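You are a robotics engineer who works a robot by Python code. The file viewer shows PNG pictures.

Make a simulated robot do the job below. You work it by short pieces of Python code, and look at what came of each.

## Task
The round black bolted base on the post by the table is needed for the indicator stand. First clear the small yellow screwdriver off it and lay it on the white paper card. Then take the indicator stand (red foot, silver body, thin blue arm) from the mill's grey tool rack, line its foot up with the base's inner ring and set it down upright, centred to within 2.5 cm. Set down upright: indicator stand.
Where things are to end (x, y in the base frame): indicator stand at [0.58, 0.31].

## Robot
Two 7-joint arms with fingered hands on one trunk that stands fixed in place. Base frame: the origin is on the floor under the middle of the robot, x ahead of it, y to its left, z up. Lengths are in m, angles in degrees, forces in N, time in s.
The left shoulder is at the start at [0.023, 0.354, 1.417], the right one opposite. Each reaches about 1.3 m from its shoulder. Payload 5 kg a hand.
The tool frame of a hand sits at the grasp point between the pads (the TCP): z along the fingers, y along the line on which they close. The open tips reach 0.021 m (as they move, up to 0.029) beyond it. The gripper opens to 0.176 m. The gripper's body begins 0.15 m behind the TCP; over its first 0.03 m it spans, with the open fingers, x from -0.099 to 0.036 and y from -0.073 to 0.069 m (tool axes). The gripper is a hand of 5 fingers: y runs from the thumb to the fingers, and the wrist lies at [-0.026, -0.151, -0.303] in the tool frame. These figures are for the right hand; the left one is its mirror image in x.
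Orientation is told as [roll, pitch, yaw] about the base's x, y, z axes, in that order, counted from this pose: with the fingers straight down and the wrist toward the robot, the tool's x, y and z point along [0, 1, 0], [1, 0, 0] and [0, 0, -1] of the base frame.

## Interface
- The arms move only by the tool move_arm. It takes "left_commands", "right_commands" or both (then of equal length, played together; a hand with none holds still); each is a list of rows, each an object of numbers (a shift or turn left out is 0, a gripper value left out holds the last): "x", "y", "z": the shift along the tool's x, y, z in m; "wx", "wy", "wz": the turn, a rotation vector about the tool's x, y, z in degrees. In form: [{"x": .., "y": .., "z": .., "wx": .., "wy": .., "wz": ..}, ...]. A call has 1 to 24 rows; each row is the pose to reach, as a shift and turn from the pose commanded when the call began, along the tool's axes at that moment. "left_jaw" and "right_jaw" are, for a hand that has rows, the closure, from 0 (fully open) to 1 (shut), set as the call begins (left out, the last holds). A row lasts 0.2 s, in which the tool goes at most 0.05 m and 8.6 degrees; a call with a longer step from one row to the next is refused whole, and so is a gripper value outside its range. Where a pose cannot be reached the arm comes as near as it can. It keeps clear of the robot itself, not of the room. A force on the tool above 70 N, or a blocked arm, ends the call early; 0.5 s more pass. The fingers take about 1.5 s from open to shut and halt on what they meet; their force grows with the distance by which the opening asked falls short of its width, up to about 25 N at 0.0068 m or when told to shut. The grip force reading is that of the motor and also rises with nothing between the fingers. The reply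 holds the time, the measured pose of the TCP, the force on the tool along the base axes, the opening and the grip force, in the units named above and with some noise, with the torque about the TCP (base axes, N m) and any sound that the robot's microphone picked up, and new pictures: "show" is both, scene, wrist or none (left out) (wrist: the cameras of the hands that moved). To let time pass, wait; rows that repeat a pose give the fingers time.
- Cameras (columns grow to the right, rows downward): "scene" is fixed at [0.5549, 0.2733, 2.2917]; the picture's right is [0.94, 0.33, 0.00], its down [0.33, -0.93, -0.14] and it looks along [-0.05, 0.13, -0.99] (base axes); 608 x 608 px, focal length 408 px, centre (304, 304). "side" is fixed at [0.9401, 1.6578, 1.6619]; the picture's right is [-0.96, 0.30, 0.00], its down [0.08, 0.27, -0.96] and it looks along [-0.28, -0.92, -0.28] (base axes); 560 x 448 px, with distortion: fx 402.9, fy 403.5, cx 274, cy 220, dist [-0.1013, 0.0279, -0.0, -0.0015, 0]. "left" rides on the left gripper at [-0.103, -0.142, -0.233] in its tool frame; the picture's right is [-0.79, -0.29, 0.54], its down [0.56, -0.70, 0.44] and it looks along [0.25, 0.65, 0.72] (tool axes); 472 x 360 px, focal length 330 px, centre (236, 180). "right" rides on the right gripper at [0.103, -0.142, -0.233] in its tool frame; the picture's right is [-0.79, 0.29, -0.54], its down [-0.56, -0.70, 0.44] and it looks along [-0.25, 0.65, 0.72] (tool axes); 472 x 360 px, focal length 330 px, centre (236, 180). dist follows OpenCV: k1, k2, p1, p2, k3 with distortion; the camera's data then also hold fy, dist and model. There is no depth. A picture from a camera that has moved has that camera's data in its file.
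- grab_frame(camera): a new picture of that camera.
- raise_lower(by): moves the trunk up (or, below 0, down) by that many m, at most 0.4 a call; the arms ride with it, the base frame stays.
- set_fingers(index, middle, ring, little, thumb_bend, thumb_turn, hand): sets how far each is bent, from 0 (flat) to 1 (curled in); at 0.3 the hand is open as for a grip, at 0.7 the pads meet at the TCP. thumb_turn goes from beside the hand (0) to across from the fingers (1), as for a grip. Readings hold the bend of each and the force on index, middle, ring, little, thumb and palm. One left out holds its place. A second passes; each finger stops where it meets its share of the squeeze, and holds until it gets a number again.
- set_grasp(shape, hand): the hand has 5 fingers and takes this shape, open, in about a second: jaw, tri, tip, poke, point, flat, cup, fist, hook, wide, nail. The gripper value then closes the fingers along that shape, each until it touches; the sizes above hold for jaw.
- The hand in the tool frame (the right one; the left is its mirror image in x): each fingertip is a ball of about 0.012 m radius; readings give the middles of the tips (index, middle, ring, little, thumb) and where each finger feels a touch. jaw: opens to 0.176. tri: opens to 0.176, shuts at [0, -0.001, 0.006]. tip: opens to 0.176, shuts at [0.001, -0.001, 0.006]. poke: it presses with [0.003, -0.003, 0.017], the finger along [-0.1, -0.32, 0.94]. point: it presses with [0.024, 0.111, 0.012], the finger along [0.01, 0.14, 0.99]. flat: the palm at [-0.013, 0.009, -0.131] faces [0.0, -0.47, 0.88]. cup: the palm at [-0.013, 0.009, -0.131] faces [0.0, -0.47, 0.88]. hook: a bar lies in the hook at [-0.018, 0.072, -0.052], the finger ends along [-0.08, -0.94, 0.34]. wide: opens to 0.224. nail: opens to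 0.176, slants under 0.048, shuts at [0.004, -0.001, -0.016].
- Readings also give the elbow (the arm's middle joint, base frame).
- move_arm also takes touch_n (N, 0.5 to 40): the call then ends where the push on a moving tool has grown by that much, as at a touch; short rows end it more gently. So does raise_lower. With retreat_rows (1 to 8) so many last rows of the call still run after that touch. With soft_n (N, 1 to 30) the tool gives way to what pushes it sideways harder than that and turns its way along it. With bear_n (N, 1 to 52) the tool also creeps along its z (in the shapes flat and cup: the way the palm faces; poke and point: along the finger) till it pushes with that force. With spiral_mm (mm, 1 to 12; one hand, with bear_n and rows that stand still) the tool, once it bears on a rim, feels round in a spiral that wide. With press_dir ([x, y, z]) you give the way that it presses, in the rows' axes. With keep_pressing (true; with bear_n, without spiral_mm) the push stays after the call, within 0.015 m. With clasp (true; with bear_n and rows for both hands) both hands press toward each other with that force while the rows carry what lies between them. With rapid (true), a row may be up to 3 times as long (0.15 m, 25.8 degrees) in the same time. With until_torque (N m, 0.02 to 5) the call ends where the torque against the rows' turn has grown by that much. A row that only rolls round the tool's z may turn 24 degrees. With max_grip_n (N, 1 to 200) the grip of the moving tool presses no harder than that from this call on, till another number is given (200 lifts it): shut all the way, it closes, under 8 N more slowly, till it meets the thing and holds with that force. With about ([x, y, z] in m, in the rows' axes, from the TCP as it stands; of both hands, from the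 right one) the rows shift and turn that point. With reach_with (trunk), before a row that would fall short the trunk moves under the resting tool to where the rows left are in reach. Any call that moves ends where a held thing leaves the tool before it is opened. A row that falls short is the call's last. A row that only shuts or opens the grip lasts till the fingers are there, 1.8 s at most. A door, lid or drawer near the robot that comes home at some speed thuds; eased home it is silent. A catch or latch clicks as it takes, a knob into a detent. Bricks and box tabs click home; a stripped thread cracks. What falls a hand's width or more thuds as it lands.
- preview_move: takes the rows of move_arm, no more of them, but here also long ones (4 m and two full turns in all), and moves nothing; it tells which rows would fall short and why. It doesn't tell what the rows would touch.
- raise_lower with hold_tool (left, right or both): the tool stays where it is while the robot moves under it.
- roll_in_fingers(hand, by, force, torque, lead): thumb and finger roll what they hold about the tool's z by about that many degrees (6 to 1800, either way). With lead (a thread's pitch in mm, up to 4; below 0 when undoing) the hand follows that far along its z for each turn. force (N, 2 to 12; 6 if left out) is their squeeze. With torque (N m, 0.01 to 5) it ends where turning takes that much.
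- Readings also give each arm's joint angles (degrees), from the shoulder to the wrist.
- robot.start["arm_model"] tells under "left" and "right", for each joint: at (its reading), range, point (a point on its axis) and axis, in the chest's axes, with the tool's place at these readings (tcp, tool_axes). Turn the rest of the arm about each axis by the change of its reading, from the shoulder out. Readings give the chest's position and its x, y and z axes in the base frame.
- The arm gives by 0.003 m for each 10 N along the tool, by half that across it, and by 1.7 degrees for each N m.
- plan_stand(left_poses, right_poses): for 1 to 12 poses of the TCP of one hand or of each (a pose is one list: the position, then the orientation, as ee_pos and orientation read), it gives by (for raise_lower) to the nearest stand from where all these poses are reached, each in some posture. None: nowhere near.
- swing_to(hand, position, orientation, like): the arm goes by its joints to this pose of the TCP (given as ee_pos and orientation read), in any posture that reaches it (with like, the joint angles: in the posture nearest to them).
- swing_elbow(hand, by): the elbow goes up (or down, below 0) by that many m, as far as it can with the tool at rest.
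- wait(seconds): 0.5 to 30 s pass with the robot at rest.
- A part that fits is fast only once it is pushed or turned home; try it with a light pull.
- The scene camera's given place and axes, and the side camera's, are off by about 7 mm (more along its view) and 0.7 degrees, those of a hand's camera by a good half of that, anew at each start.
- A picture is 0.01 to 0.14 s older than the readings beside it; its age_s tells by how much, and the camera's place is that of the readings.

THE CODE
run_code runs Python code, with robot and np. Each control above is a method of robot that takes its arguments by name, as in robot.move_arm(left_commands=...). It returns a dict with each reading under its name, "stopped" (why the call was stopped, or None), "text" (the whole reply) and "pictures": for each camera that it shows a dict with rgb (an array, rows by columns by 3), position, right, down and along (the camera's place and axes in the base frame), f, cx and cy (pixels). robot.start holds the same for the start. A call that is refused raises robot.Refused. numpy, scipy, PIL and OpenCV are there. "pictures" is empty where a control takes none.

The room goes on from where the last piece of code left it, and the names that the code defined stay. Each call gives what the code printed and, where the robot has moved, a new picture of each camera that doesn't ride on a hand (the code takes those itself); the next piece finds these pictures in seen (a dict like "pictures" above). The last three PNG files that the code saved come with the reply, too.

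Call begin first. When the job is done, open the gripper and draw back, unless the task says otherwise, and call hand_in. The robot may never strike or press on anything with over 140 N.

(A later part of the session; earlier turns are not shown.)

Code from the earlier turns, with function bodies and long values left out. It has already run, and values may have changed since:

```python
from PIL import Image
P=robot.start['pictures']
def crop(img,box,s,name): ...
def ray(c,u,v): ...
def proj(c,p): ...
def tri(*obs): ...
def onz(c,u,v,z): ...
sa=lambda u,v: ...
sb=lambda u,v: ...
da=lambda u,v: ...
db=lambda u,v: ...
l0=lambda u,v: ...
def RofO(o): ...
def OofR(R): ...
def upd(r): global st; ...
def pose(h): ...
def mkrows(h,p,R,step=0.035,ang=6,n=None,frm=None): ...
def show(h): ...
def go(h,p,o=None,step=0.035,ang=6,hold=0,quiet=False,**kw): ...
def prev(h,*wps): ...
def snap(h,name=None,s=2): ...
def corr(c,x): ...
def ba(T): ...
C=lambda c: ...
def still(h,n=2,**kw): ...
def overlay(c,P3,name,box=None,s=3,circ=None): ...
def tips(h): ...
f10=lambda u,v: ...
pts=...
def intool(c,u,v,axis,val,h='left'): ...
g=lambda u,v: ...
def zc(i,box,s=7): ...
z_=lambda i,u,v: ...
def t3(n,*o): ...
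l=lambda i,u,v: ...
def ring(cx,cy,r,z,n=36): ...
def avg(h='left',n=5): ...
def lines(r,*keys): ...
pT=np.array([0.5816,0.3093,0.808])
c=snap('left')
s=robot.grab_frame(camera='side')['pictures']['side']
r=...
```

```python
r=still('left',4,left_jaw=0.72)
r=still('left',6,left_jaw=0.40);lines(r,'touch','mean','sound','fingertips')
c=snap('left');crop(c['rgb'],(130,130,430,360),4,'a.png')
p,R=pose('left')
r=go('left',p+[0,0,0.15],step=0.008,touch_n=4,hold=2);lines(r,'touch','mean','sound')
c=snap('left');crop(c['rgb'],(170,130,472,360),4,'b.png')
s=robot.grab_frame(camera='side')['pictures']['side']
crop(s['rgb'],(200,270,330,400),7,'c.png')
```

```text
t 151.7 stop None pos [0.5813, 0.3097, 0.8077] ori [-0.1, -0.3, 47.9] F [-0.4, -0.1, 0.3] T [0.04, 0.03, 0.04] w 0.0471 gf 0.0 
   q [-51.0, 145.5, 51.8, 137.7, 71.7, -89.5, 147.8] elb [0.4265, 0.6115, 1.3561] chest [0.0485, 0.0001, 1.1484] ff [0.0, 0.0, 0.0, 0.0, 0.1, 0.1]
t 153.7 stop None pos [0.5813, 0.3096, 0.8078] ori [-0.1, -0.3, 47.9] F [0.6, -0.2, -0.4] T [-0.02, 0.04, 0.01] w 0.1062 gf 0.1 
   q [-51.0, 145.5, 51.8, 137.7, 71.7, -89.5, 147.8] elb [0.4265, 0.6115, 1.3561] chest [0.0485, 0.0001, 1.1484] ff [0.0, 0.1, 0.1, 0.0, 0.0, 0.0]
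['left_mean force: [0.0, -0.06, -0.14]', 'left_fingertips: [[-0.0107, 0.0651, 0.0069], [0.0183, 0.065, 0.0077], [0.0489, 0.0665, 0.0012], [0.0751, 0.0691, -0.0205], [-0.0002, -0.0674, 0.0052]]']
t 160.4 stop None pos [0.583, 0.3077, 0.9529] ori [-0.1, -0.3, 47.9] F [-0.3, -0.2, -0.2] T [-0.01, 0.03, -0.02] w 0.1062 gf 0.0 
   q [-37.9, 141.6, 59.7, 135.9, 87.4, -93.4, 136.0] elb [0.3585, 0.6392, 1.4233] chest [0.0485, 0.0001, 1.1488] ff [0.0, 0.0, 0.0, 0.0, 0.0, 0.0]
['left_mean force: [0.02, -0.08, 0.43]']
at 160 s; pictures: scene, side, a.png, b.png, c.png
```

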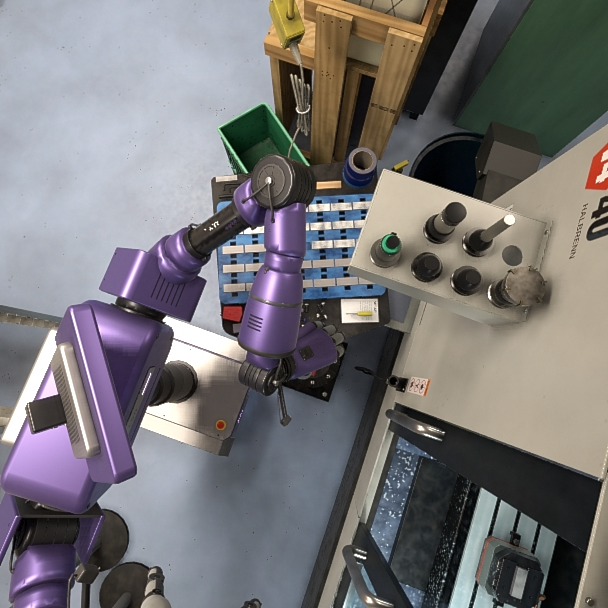

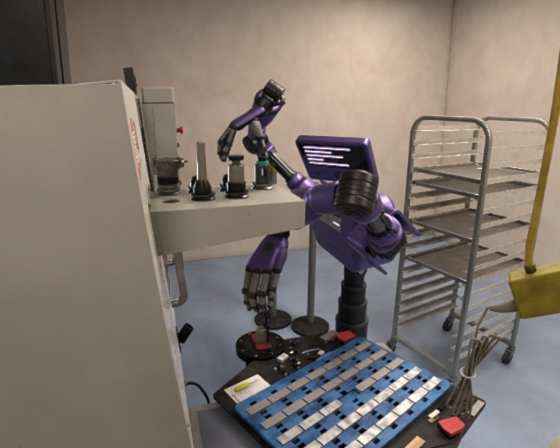

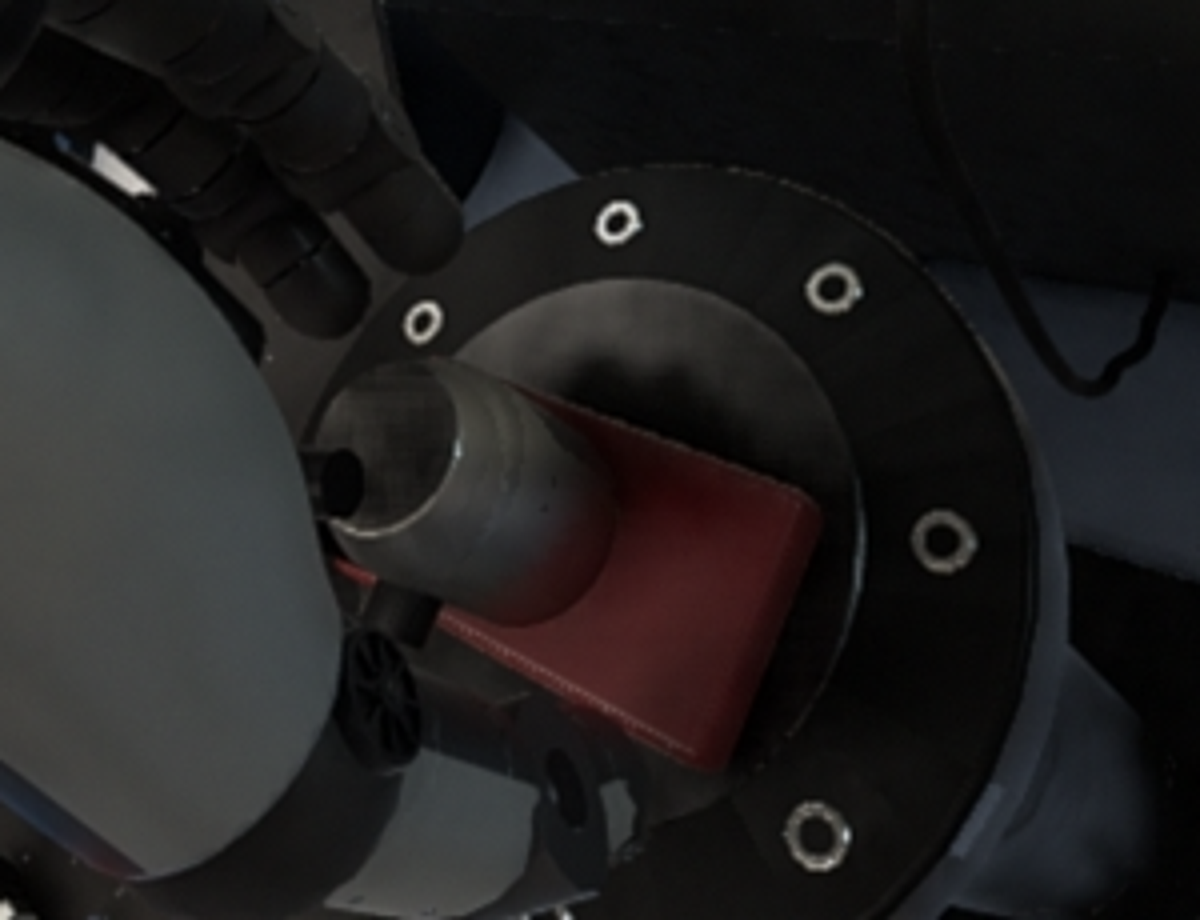

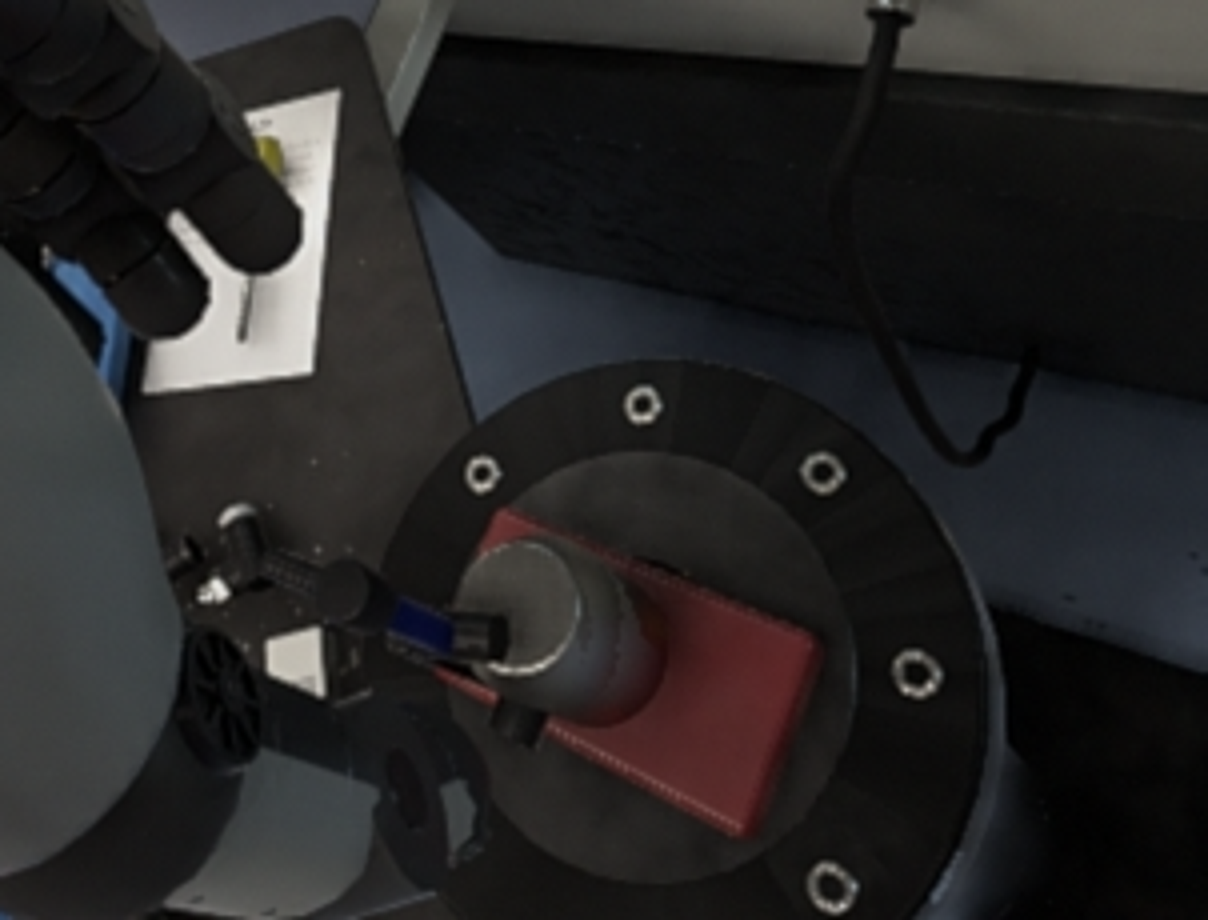

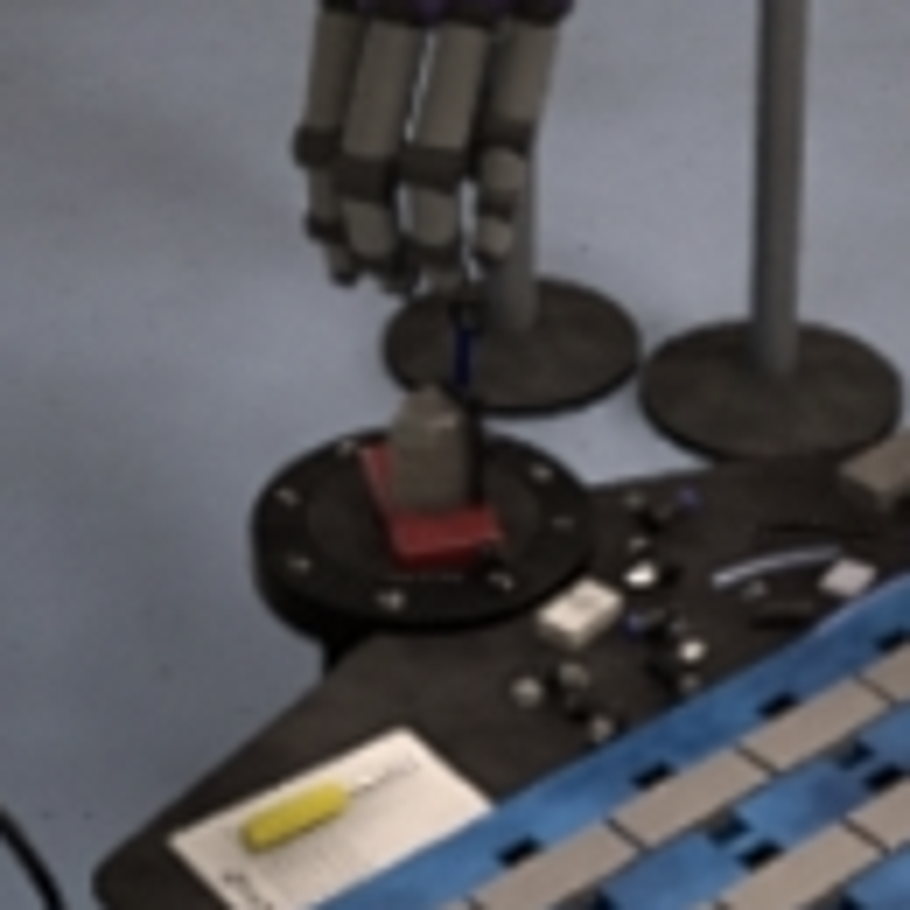

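```python
cc=C(c);gg=lambda u,v:(170+u/4,130+v/4)
a=onz(cc,*gg(502,511),0.772);b=onz(cc,*gg(742,832),0.772);e=onz(cc,*gg(817,640),0.772)
bol=[onz(cc,*gg(u,v),0.757) for u,v in [(482,473),(643,404),(822,472),(917,674),(833,887)]]
print('foot corners',a,b,e,'centre',(a+b)/2,'ring centre from opposite bolts',(bol[0]+bol[4])/2)
r=upd(robot.raise_lower(by=0.27));show('left');show('right')
r=prev('left',([0.52,0.22,1.36],[0,0,40]))
if 'every row is in reach' in r['text']:
    r=go('left',[0.52,0.22,1.36],[0,0,40],step=0.02,left_jaw=0.0,hold=3)
upd(robot.wait(seconds=3))
c=snap('left','a.png')
s=robot.grab_frame(camera='side')['pictures']['side']
crop(s['rgb'],(200,280,360,420),6,'c.png')
s2=robot.grab_frame(camera='scene')['pictures']['scene']
Image.fromarray(np.hstack([P['scene']['rgb'][130:420,190:560],s2['rgb'][130:420,190:560]])).resize((1480,580),Image.BICUBIC).save('b.png')
```

```text
foot corners [0.6091 0.3578 0.772 ] [0.5472 0.2555 0.772 ] [0.6039 0.251  0.772 ] centre [0.5782 0.3067 0.772 ] ring centre from opposite bolts [0.5825 0.3059 0.757 ]
t 164.2 stop None pos [0.5825, 0.3095, 1.2228] ori [-0.1, -0.3, 47.9] F [0.4, 1.0, -0.3] T [-0.01, 0.01, 0.03] w 0.1062 gf 0.1 
   q [-38.4, 146.1, 51.0, 132.8, 88.7, -85.1, 133.9] elb [0.3105, 0.6078, 1.7351] chest [0.0237, 0.0003, 1.4177] ff [0.0, 0.0, 0.0, 0.1, 0.0, 0.1]
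t 164.2 stop None pos [0.5173, -0.2003, 1.6987] ori [-0.1, 0.0, -0.1] F [0.1, 0.7, 0.1] T [-0.05, 0.05, -0.05] w 0.1756 gf 0.2 
   q [135.0, 33.2, -66.0, 99.0, -79.5, 116.1, -110.6] elb [0.3266, -0.6013, 1.7335] chest [0.0237, 0.0003, 1.4177] ff [0.0, 0.0, 0.0, 0.0, 0.0, 0.1]
every row is in reach
left fingertips at the last pose, as now bent (base frame): [[0.577, 0.253, 1.353], [0.557, 0.276, 1.353], [0.54, 0.299, 1.359], [0.525, 0.322, 1.381], [0.468, 0.177, 1.356]]
t 166.9 stop None pos [0.5204, 0.2206, 1.3617] ori [-0.1, 0.2, 40.0] F [0.3, 0.3, -0.7] T [0.0, 0.03, -0.04] w 0.1676 gf 0.1 
   q [-42.0, 146.5, 78.5, 130.1, 101.0, -102.1, 128.2] elb [0.3241, 0.5967, 1.7345] chest [0.023, 0.0002, 1.4206] ff [0.0, 0.1, 0.0, 0.0, 0.1, 0.1]
at 172 s; pictures: scene, side, a.png, c.png, b.png
```

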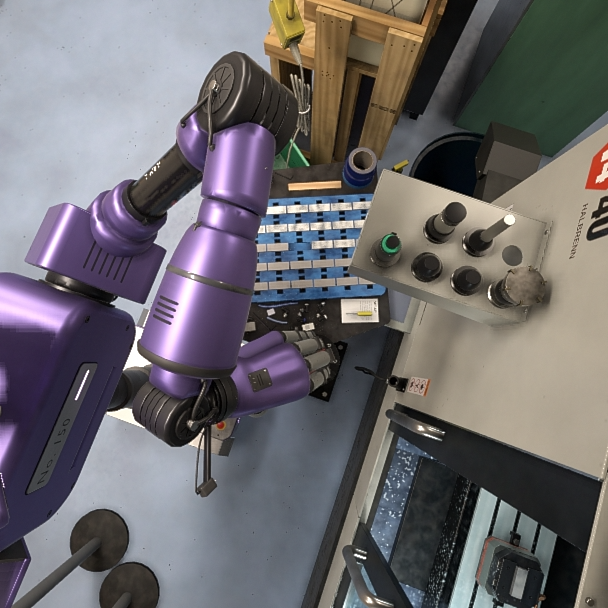

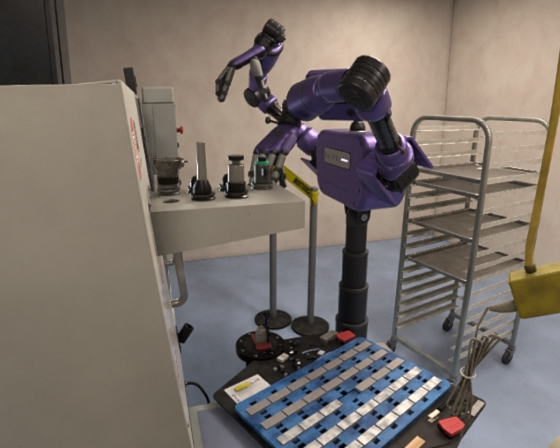

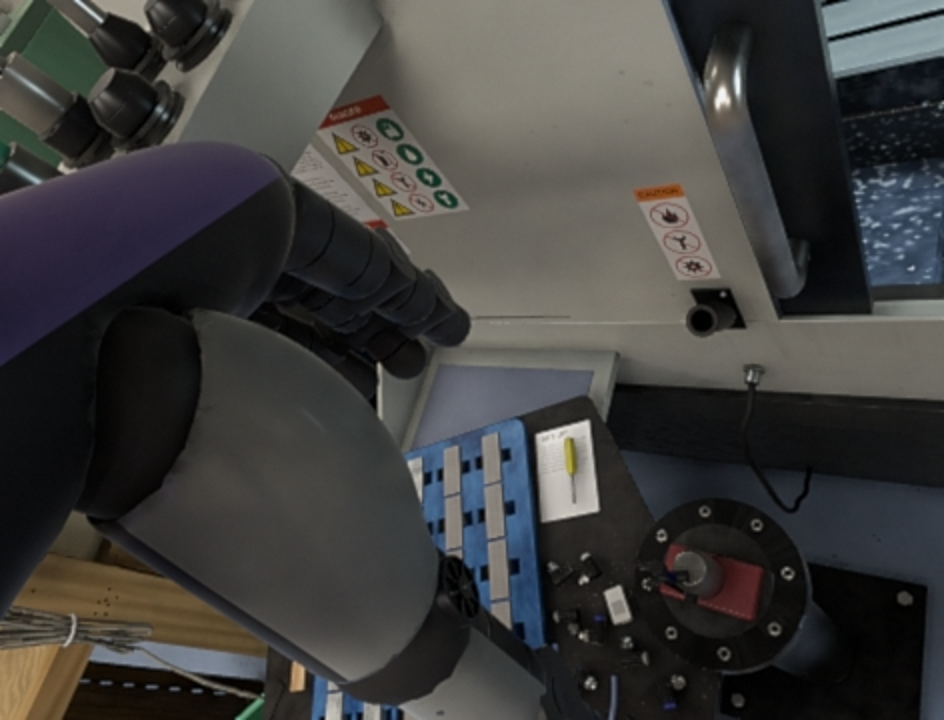

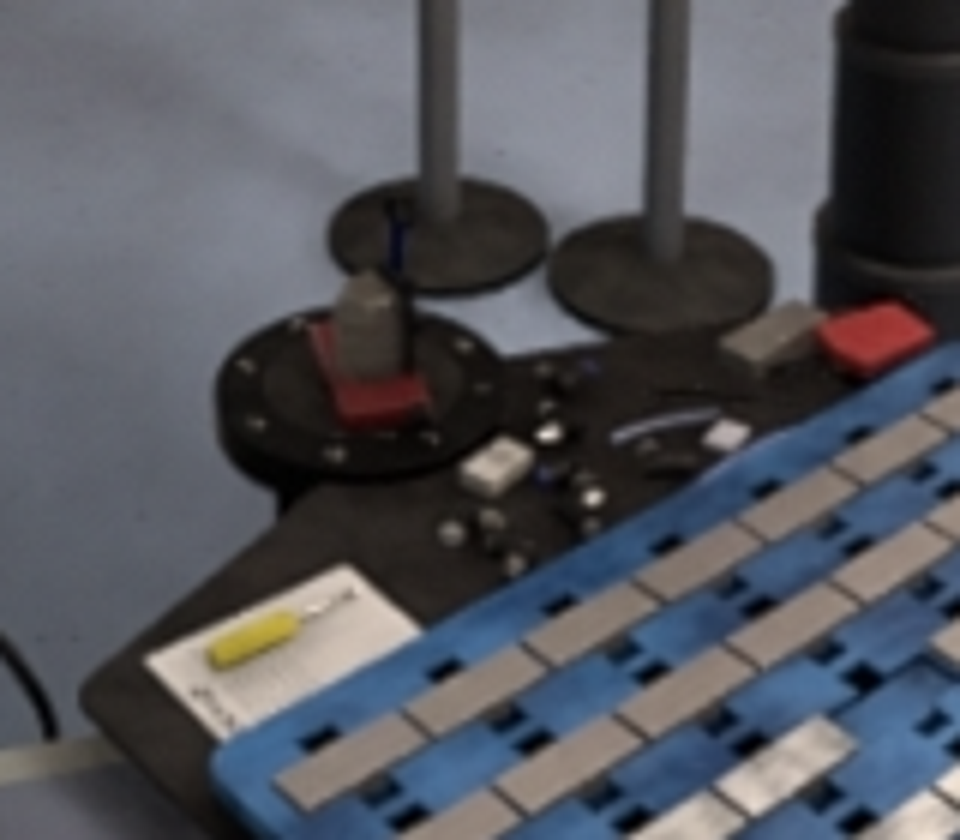

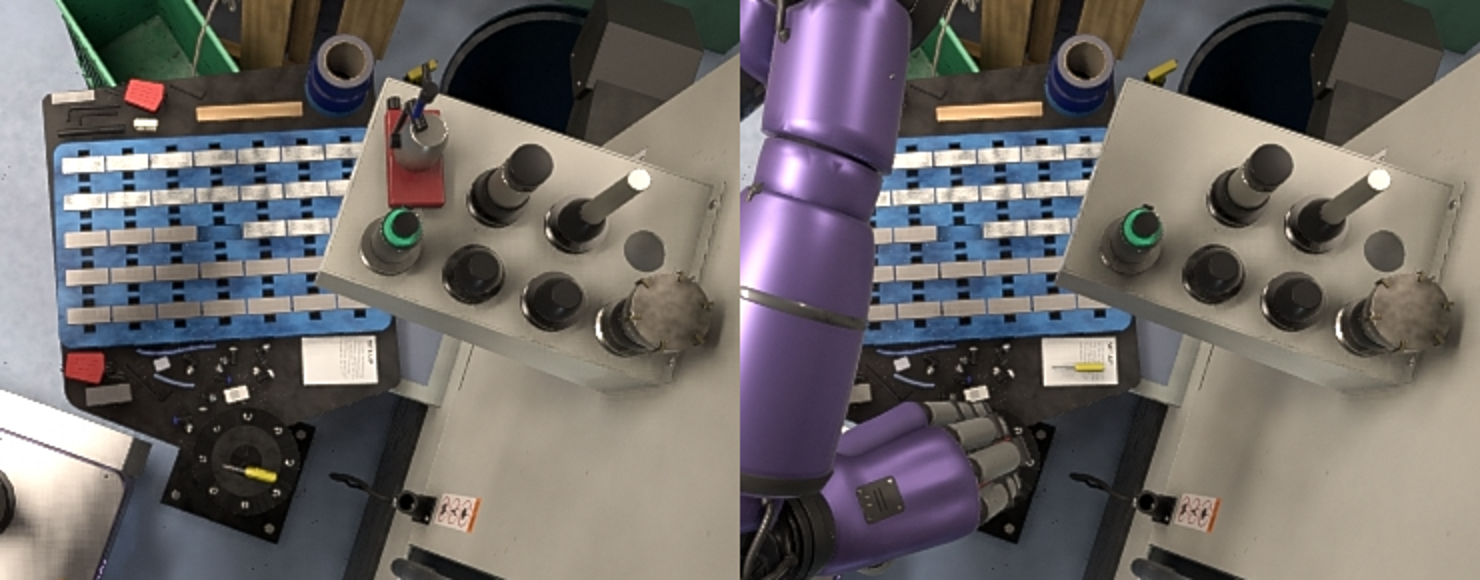

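Request:
hand_in()

```text
Handed in.
```

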